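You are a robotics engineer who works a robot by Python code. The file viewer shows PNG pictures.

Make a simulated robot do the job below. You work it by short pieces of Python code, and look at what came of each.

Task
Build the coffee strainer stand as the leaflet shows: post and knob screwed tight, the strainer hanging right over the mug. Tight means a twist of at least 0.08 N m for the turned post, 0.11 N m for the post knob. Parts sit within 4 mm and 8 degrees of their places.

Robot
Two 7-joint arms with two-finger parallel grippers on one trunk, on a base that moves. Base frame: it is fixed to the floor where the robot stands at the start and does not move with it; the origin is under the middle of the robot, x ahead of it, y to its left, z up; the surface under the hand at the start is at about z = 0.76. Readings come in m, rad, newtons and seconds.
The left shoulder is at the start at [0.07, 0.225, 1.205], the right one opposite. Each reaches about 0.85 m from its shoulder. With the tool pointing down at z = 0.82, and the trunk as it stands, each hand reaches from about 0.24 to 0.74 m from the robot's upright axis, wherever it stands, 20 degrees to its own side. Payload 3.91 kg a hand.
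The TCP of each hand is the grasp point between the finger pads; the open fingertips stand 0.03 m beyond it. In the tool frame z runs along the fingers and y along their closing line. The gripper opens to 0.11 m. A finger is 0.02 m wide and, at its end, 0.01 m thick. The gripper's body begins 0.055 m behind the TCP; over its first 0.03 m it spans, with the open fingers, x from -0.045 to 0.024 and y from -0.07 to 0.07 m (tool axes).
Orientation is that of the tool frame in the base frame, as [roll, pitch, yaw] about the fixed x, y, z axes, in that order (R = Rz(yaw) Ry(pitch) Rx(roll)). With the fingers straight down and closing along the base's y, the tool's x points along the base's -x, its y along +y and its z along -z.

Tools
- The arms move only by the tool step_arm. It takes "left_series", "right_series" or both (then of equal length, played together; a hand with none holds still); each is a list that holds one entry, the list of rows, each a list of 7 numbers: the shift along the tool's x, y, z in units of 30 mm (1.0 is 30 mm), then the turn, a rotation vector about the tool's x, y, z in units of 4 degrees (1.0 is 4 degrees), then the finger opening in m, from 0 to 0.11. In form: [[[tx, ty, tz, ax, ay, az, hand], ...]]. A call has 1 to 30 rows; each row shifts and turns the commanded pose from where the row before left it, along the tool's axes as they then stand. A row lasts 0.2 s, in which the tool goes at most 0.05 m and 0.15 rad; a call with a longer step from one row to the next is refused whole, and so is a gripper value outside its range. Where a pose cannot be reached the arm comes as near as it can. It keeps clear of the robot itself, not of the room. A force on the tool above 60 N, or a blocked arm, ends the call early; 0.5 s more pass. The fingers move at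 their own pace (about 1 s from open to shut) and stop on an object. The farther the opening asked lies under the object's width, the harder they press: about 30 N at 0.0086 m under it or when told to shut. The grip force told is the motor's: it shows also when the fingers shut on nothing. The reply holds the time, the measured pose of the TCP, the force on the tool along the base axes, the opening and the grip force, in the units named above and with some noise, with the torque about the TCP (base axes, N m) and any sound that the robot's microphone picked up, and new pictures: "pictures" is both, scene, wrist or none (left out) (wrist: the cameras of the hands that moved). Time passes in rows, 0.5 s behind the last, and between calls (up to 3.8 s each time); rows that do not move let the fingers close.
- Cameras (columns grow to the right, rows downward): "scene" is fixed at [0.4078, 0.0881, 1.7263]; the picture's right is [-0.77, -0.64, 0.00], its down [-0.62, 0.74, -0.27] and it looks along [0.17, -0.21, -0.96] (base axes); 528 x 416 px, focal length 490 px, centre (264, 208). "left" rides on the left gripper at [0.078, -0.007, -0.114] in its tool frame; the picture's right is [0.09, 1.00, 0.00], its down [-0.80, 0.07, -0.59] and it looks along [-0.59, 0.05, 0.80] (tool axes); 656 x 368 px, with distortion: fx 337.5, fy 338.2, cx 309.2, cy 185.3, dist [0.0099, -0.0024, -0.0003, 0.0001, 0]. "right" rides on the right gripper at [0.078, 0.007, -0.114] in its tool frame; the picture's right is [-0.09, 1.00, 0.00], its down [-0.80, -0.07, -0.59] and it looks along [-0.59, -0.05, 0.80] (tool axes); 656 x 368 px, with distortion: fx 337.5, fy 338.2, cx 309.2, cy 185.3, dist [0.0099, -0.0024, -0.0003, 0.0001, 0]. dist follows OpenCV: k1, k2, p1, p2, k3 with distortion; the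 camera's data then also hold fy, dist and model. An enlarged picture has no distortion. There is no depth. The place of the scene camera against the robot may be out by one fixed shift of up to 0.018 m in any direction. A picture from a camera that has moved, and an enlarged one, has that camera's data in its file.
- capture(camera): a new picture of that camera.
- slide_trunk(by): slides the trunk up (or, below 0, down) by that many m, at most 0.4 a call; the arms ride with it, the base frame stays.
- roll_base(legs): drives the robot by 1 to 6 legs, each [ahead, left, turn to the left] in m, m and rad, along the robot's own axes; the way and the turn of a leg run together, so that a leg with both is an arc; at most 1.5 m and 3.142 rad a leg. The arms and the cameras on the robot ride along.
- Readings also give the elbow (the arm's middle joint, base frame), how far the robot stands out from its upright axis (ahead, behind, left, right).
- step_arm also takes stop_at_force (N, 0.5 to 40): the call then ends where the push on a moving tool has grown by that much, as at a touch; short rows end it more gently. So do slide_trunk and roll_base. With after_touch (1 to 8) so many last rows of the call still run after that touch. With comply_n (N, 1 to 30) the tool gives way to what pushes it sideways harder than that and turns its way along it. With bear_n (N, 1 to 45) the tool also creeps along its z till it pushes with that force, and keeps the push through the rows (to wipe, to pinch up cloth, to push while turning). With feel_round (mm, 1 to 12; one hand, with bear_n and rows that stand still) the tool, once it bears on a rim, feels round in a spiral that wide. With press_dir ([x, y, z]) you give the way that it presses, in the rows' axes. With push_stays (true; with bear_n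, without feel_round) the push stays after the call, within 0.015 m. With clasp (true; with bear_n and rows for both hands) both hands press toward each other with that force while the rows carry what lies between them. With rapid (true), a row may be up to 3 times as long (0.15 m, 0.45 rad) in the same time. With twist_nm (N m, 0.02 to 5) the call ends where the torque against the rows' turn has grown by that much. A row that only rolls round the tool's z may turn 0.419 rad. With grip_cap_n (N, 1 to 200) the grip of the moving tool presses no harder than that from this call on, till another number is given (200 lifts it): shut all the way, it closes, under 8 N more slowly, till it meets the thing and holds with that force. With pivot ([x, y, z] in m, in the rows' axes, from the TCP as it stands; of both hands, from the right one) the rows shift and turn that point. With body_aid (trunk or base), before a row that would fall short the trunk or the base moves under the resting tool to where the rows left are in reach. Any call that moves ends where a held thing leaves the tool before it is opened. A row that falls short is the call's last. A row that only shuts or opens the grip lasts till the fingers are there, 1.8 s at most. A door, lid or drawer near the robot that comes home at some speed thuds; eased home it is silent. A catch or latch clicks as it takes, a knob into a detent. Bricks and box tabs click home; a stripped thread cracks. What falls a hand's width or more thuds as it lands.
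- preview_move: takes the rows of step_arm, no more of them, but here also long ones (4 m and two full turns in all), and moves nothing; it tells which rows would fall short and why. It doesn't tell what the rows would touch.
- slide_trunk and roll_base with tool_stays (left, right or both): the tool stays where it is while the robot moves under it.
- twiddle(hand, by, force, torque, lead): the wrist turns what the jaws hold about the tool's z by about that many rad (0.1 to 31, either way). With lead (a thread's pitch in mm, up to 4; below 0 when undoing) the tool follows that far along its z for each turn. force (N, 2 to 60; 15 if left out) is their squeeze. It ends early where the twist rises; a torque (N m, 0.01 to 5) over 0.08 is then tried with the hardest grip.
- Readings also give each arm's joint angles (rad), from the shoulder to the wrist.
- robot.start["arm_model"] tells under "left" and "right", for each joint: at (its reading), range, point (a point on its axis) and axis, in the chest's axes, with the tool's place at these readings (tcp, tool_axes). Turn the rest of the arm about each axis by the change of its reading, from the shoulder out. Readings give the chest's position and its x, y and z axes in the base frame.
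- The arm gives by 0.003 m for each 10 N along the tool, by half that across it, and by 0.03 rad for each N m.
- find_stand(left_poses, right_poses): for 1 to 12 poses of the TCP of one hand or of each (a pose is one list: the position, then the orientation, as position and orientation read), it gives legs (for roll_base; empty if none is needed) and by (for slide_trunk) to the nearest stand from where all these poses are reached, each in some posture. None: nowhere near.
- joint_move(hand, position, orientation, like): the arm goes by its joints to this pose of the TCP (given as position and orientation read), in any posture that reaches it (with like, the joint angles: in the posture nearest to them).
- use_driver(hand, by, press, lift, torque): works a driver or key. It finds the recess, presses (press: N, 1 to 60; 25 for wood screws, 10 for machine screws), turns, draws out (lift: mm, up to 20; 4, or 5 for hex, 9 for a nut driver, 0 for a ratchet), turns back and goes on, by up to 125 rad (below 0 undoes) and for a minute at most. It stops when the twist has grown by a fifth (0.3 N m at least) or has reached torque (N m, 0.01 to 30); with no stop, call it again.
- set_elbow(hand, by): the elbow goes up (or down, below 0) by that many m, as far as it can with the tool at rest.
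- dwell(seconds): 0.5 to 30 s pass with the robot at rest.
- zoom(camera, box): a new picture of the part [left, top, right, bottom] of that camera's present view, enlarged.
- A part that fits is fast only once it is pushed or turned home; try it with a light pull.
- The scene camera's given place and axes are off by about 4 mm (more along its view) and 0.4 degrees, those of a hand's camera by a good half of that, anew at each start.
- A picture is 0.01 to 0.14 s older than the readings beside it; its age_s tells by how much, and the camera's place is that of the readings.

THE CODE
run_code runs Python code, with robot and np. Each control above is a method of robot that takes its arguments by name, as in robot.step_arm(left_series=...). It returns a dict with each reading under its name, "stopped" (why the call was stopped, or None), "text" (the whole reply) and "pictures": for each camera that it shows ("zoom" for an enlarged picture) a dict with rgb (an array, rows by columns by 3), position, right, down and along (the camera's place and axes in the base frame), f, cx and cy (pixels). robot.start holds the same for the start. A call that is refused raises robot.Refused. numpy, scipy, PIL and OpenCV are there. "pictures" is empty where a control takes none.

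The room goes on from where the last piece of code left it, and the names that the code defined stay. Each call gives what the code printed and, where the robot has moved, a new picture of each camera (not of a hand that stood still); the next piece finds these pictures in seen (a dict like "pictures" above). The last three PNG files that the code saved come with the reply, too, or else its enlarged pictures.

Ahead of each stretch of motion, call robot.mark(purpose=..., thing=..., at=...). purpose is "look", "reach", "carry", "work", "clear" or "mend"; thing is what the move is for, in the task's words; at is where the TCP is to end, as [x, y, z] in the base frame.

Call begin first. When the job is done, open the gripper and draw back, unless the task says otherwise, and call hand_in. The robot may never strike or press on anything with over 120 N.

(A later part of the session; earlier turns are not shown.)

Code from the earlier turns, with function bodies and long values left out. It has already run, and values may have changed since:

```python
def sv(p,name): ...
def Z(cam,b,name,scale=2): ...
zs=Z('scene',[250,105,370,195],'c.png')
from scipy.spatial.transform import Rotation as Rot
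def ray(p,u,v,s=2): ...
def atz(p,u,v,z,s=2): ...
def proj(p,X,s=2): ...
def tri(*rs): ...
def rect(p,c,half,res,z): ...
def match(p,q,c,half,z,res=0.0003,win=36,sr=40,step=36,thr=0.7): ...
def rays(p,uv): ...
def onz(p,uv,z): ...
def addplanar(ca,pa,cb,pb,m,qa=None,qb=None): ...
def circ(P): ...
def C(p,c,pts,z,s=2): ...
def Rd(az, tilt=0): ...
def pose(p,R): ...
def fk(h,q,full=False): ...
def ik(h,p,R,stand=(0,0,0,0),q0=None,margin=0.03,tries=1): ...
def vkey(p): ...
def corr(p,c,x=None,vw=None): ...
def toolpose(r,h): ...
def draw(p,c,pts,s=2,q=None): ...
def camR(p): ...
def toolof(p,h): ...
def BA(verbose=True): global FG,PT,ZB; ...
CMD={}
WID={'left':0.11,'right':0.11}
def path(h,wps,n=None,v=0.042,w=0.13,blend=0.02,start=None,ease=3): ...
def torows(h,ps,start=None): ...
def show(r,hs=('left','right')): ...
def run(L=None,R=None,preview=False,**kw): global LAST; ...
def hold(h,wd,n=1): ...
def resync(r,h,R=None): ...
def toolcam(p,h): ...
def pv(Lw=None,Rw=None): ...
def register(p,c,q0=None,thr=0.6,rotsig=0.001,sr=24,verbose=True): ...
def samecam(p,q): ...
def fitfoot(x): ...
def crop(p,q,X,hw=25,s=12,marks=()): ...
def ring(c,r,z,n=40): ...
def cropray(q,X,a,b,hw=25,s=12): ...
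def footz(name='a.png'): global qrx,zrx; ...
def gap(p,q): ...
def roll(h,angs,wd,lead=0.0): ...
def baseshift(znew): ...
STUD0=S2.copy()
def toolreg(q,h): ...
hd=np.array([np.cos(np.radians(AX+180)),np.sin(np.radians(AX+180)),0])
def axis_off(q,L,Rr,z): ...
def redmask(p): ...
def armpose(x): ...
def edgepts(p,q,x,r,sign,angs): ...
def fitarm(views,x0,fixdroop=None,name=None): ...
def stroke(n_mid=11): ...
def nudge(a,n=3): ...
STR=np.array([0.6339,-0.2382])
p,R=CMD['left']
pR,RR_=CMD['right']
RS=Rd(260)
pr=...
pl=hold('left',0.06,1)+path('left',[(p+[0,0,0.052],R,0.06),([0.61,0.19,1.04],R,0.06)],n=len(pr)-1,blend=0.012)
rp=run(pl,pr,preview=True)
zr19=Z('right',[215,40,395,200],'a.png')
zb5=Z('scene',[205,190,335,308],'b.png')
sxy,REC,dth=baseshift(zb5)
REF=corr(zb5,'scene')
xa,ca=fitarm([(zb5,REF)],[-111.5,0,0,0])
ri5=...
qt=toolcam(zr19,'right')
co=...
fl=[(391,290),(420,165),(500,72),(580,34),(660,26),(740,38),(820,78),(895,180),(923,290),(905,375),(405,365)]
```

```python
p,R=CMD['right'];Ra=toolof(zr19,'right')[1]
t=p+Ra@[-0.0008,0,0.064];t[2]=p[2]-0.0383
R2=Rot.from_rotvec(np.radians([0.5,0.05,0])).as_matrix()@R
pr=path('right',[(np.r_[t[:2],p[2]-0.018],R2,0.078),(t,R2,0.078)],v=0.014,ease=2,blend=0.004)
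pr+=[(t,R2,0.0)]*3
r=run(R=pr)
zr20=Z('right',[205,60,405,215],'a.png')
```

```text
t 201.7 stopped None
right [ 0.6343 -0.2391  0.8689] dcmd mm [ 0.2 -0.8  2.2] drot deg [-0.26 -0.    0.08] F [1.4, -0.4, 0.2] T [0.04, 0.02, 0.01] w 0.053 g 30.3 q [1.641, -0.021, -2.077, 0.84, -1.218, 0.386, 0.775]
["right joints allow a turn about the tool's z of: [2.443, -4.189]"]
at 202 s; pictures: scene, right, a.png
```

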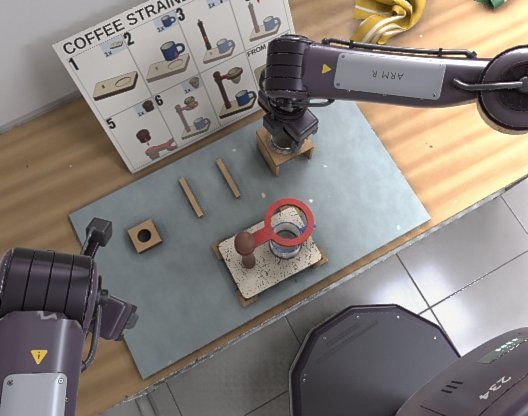

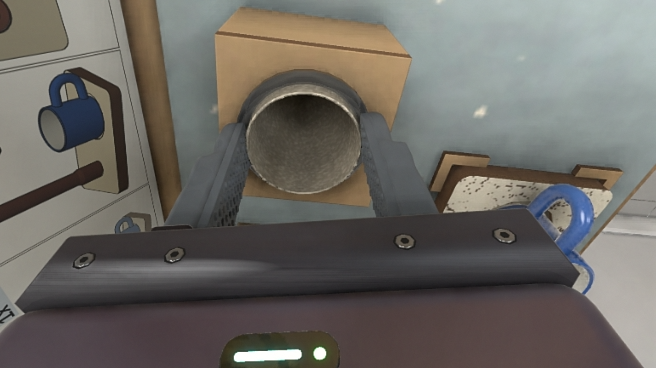

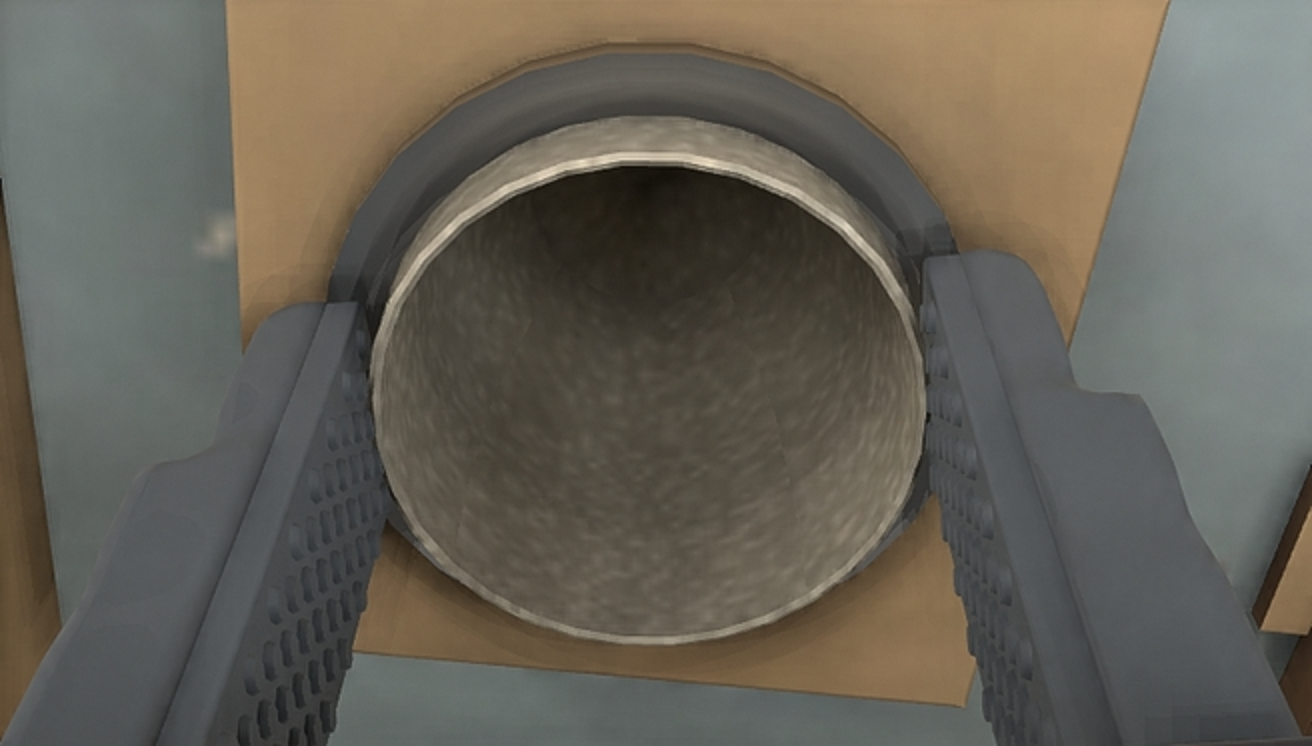

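```python
qt=toolcam(zr20,'right')
co2=[(371,390),(390,295),(455,215),(550,166),(645,152),(745,167),(835,222),(900,300),(926,400),(905,495),(840,580),(750,630),(660,645),(560,632),(465,587),(400,505)]
for z in (0.020,0.021,0.022): print(z,circ([atz(qt,u,v,z) for u,v in co2]))
RW=np.array([0.5058,-0.0864])
p,R=CMD['right']
robot.mark(purpose='carry',thing='strainer',at=[*map(float,RW),0.994])
pr=path('right',[(p+[0,0,0.085],R,0),([0.585,-0.18,1.07],R,0),([*RW,1.074],R,0),([*RW,1.025],R,0)],v=0.03,blend=0.01)
rp=run(R=pr,preview=True);print(np.array([x[0] for x in pr]))
assert 'every row' in rp['text']
r=run(R=pr)
zr21=Z('right',[195,0,415,205],'a.png')
```

```text
0.02 (array([-0.0009, -0.0002]), np.float64(0.0532), 0.22)
0.021 (array([-0.0014, -0.0003]), np.float64(0.0536), 0.22)
0.022 (array([-0.002 , -0.0003]), np.float64(0.054), 0.22)
16 rows: every row is in reach
[[ 0.6341 -0.2383  0.8762]
 [ 0.6341 -0.2383  0.8951]
 [ 0.6341 -0.2383  0.9235]
 [ 0.6327 -0.2366  0.9512]
 [ 0.6241 -0.2264  0.9757]
 [ 0.6142 -0.2147  0.9996]
 [ 0.6043 -0.2029  1.0234]
 [ 0.5944 -0.1912  1.0473]
 [ 0.5831 -0.1778  1.0673]
 [ 0.5658 -0.1573  1.071 ]
 [ 0.5475 -0.1356  1.0719]
 [ 0.5291 -0.114   1.0728]
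 [ 0.5116 -0.0933  1.0724]
 [ 0.5058 -0.0865  1.0533]
 [ 0.5058 -0.0864  1.0345]
 [ 0.5058 -0.0864  1.025 ]]
t 205.5 stopped None
right [ 0.5056 -0.086   1.0254] dcmd mm [-0.2  0.4  0.4] drot deg [-0.51 -0.08  0.08] F [-0.4, -0.2, -0.4] T [-0.01, 0.0, -0.01] w 0.053 g 29.8 q [2.18, -0.023, -1.969, 1.599, -1.138, 0.593, 1.492]
["right joints allow a turn about the tool's z of: [1.571, -2.967]"]
at 205 s; pictures: scene, right, a.png
```

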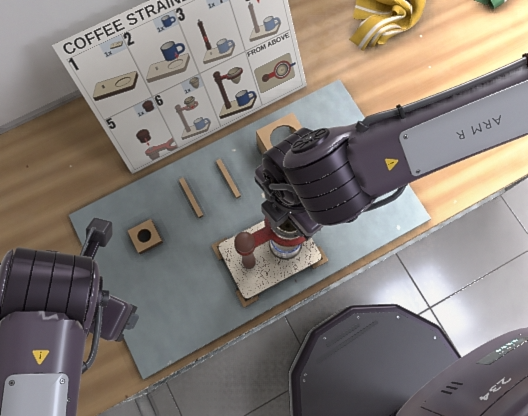

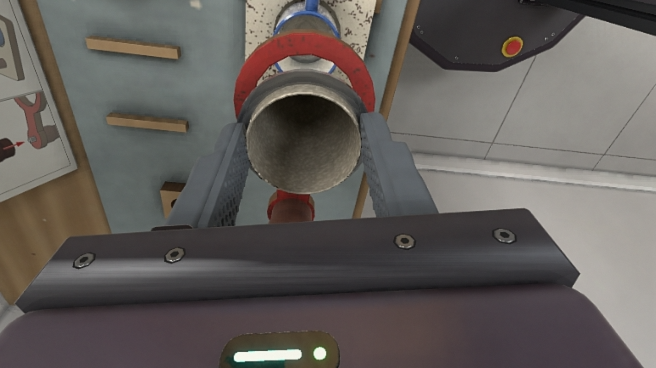

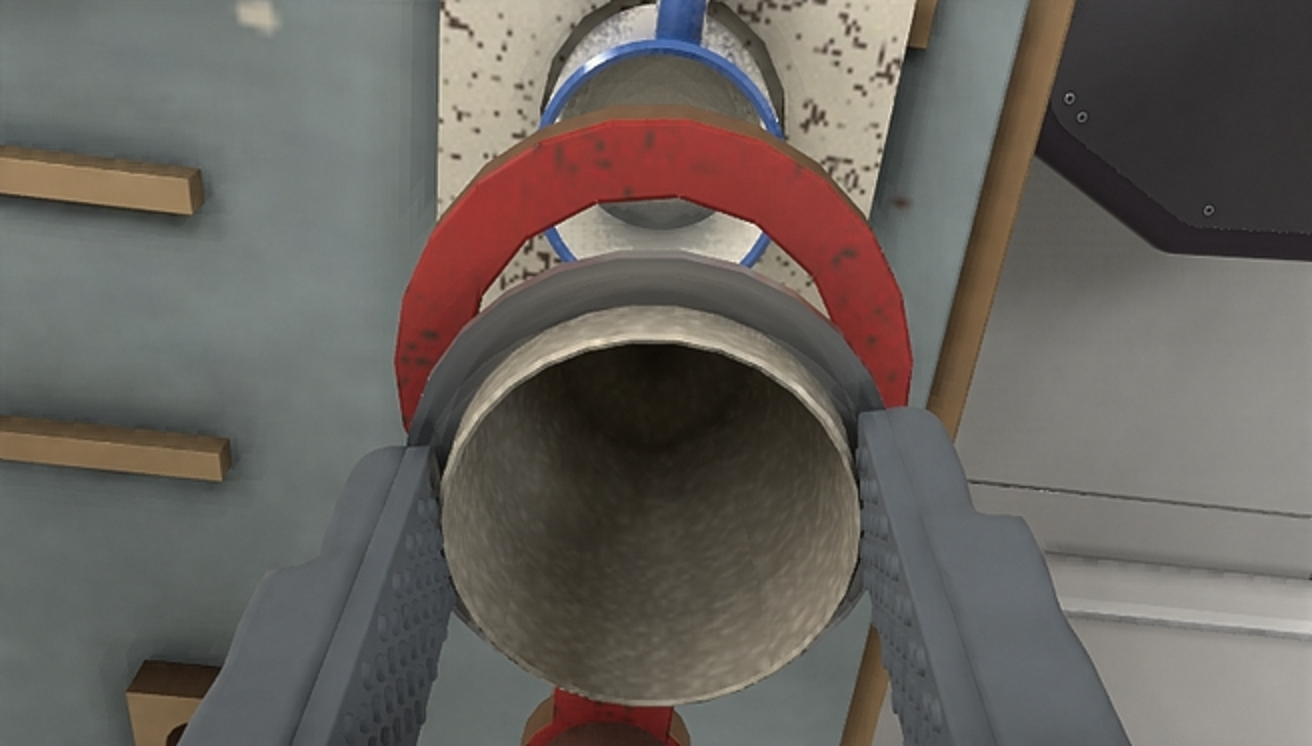

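```python
qt=toolcam(zr21,'right')
ro3=[(395,360),(402,300),(430,235),(478,182),(540,142),(615,121),(695,120),(770,143),(830,178),(875,232),(905,295),(913,360),(404,425),(910,400)]
for z in (0.063,0.065,0.067): print('ring',z,circ([atz(qt,u,v,z) for u,v in ro3]))
co3=[(441,520),(457,448),(505,388),(575,350),(648,339),(725,350),(795,392),(843,452),(861,530),(845,595),(795,655),(725,695),(655,706),(580,696),(510,660),(460,598)]
for z in (0.0205,0.0215): print('collar',z,circ([atz(qt,u,v,z) for u,v in co3]))
fl3=[(410,440),(430,385),(475,320),(555,272),(645,258),(735,268),(820,318),(865,370),(884,408)]
for z in (0.031,0.032): print('flange',z,circ([atz(qt,u,v,z) for u,v in fl3]))
```

```text
ring 0.063 (array([-0.0001,  0.    ]), np.float64(0.0791), 0.19)
ring 0.065 (array([-0.0009, -0.0001]), np.float64(0.08), 0.19)
ring 0.067 (array([-0.0018, -0.0002]), np.float64(0.0809), 0.19)
collar 0.0205 (array([-0.0015, -0.0001]), np.float64(0.0529), 0.12)
collar 0.0215 (array([-0.0021, -0.0002]), np.float64(0.0533), 0.12)
flange 0.031 (array([-0.0013, -0.    ]), np.float64(0.0646), 0.14)
flange 0.032 (array([-0.0018, -0.0001]), np.float64(0.065), 0.15)
at 205 s; pictures: none, as the robot has not moved
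```

```python
p,R=CMD['right'];Ra=toolof(zr21,'right')[1]
pr=[(p+Ra@[0.001,0,d],R,0.0) for d in (0.003,0.008,0.013,0.018,0.022,0.025,0.027,0.0285,0.030,0.031,0.032,0.033,0.034)]
r=run(R=pr,stop_at_force=2.5)
zr22=Z('right',[195,20,415,215],'a.png')
```

```text
t 208.5 stopped stopped in row 13 (right hand): the force on the tool changed by as much as was asked; the commanded pose now lies on the row's line, as far along as the tool got
right [ 0.5059 -0.0882  0.9942] dcmd mm [ 0.3 -0.8  3.2] drot deg [-0.51 -0.08  0.02] F [1.1, -1.1, -0.7] T [-0.03, -0.02, 0.02] w 0.053 g 30.2 q [2.117, -0.026, -1.993, 1.607, -1.112, 0.527, 1.504]
["right joints allow a turn about the tool's z of: [1.571, -2.618]", "stopped in row 13 (right hand): the force on the tool changed by as much as was asked; the commanded pose now lies on the row's line, as far along as the tool got"]
at 209 s; pictures: scene, right, a.png
```

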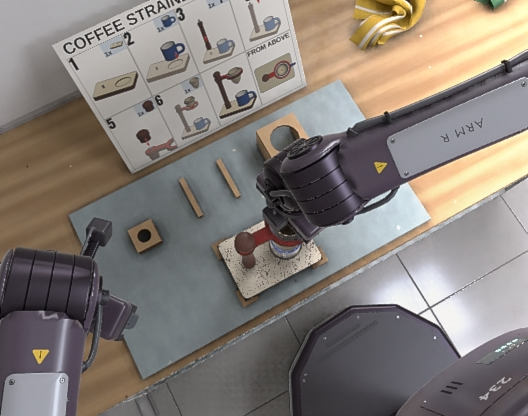

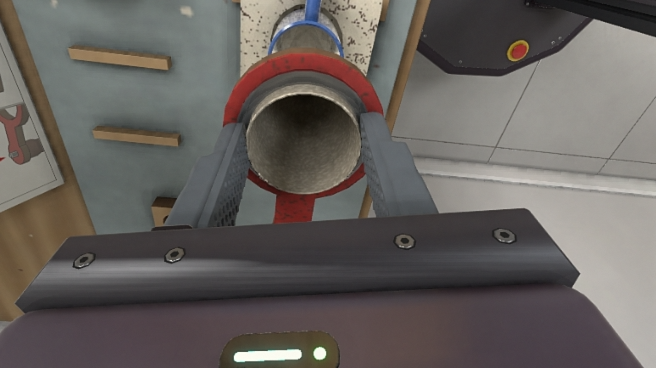

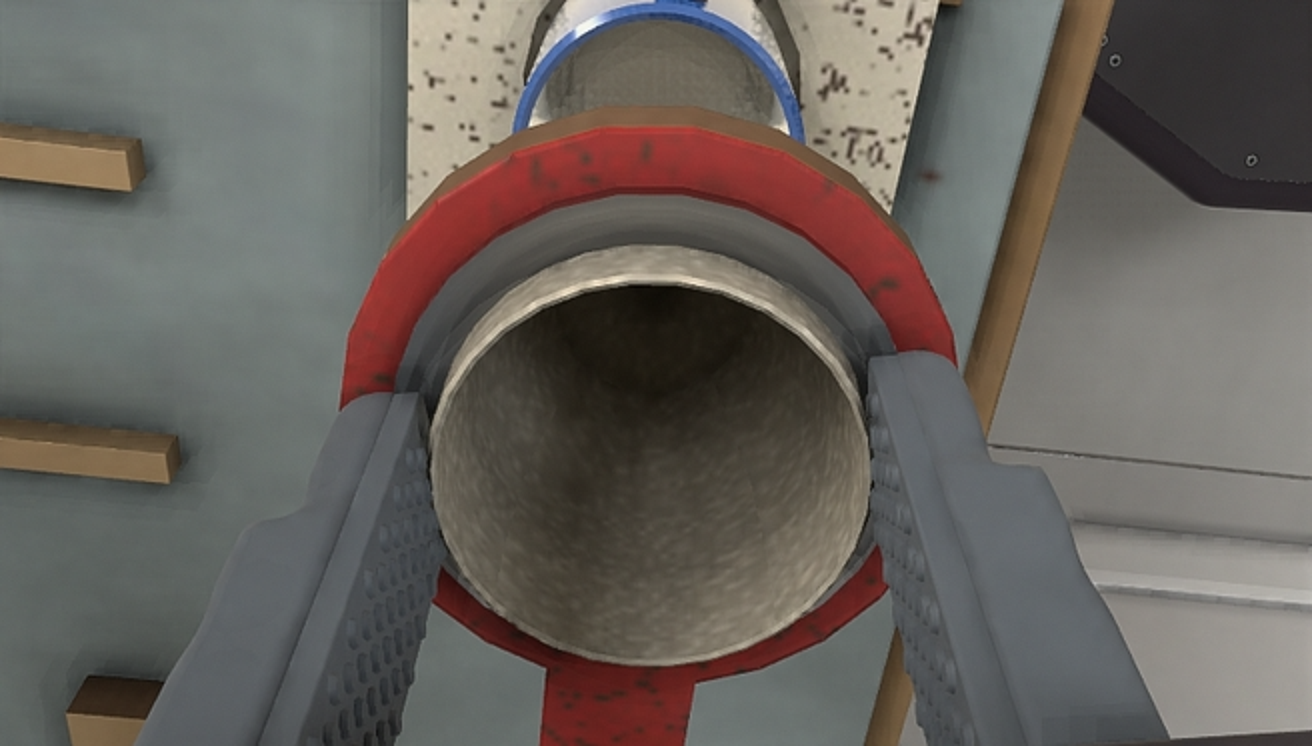

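```python
P,_=toolpose(r,'right');CMD['right']=(np.r_[CMD['right'][0][:2],0.994],CMD['right'][1]);p,R=CMD['right']
pr=hold('right',0.085,1);WID['right']=0.085
pr+=path('right',[(p+[0,0,0.045],R,0.085),([0.46,-0.29,1.04],R,0.085)],v=0.035,blend=0.012)
rp=run(R=pr,preview=True);assert 'every row' in rp['text']
robot.mark(purpose='clear',thing='strainer',at=[0.46,-0.29,1.04])
r=run(R=pr)
zb6=Z('scene',[205,190,335,308],'a.png')
zr23=Z('right',[240,60,560,240],'b.png')
```

```text
11 rows: every row is in reach
t 212.3 stopped None
right [ 0.46  -0.289  1.043] dcmd mm [0. 1. 3.] drot deg [-0.48  0.04  0.02] F [0.3, -0.7, 1.2] T [0.03, -0.01, 0.05] w 0.085 g 0.1 q [2.32, 0.545, -2.152, 1.92, -1.213, 0.534, 1.15]
["right joints allow a turn about the tool's z of: [1.92, -4.189]"]
at 212 s; pictures: scene, right, a.png, b.png
```

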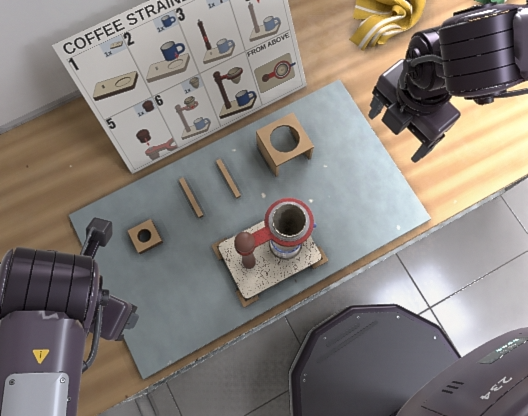

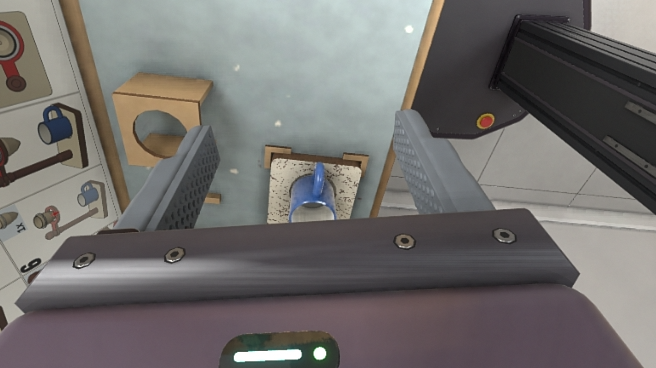

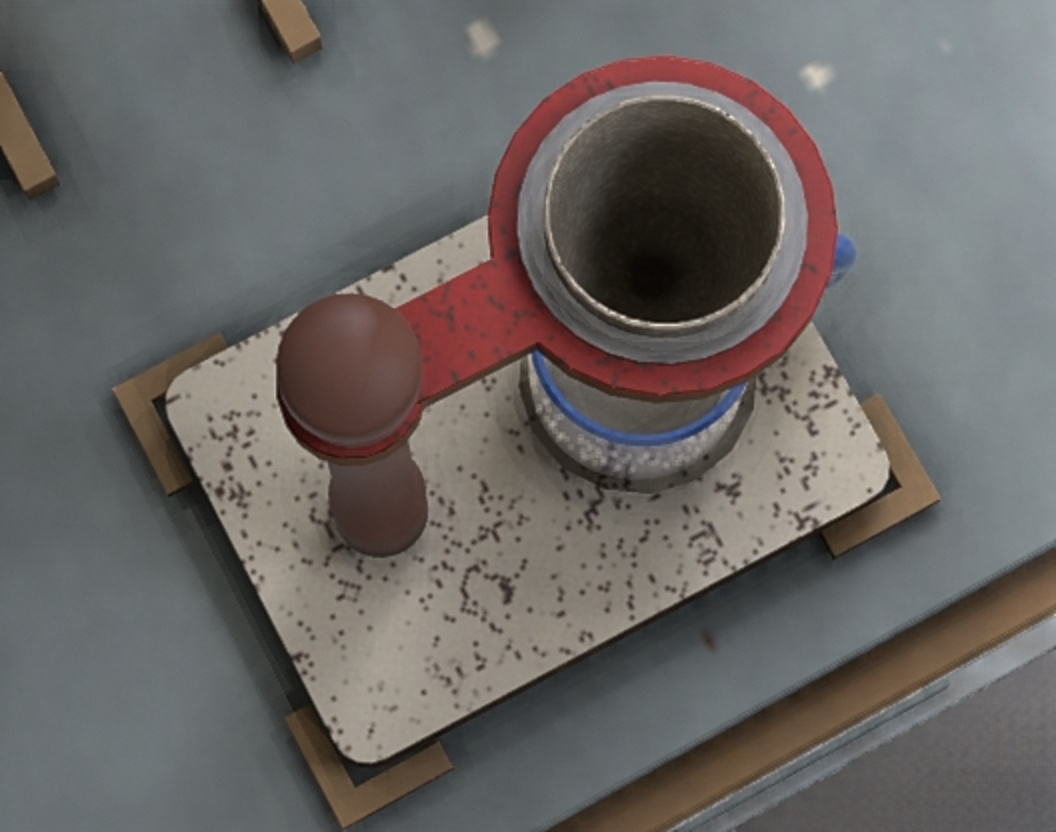

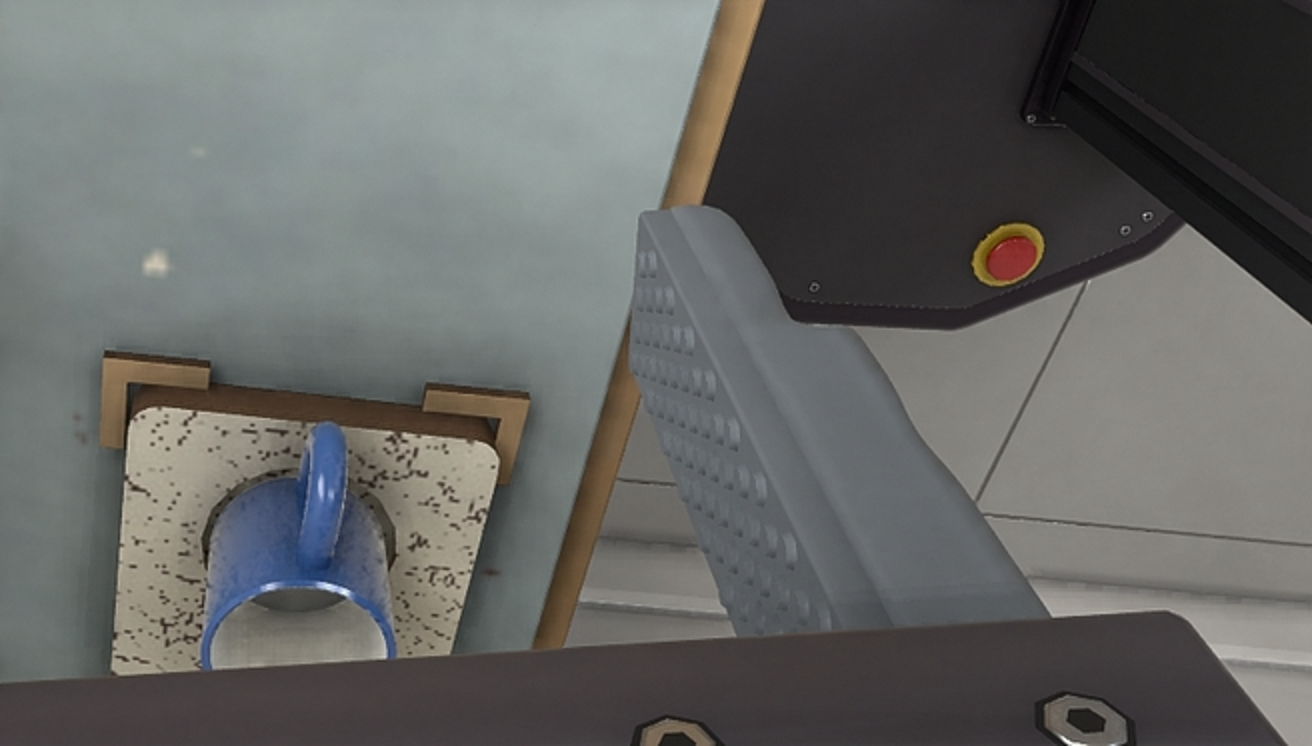

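```python
sxy,REC,dth=baseshift(zb6);q=corr(zb6,'scene')
fl6=[(660,83),(730,98),(785,145),(807,220),(790,290),(735,345),(662,362),(590,343),(537,290),(518,222),(538,150),(590,100)]
co6=[(665,96),(725,112),(770,155),(784,210),(768,268),(725,311),(665,327),(605,311),(561,268),(545,210),(561,153),(605,111)]
ro6=[(663,56),(750,78),(815,140),(837,225),(815,310),(750,372),(663,395),(577,372),(511,140),(490,225),(577,78)]
print('flange',circ([atz(q,u,v,0.963) for u,v in fl6]),'collar',circ([atz(q,u,v,0.9735) for u,v in co6]),'ring',circ([atz(q,u,v,0.960) for u,v in ro6]))
mr6=[(640,223),(700,241),(742,285),(752,320),(742,392),(695,434),(640,445),(585,430),(545,392),(532,355),(550,270),(590,235)]
print('mug',circ([atz(corr(zb5,'scene'),u,v,0.841) for u,v in mr6]),'recess',REC)
print('change of ring/base pixels since before the strainer',np.abs(zb6['rgb'][130:230,130:260].astype(float)-zb5['rgb'][130:230,130:260]).mean())
```

```text
base moved mm [ 0.34 -0.63] deg -0.66 142
flange (array([ 0.5067, -0.0855]), np.float64(0.0655), 0.17) collar (array([ 0.5067, -0.0852]), np.float64(0.0533), 0.16) ring (array([ 0.5067, -0.0859]), np.float64(0.0792), 0.21)
mug (array([ 0.5063, -0.0859]), np.float64(0.0589), 0.26) recess [ 0.5056 -0.0868]
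change of ring/base pixels since before the strainer 9.804846153846153
at 212 s; pictures: none, as the robot has not moved
```

Request:
hand_in()

```text
Handed in.
```

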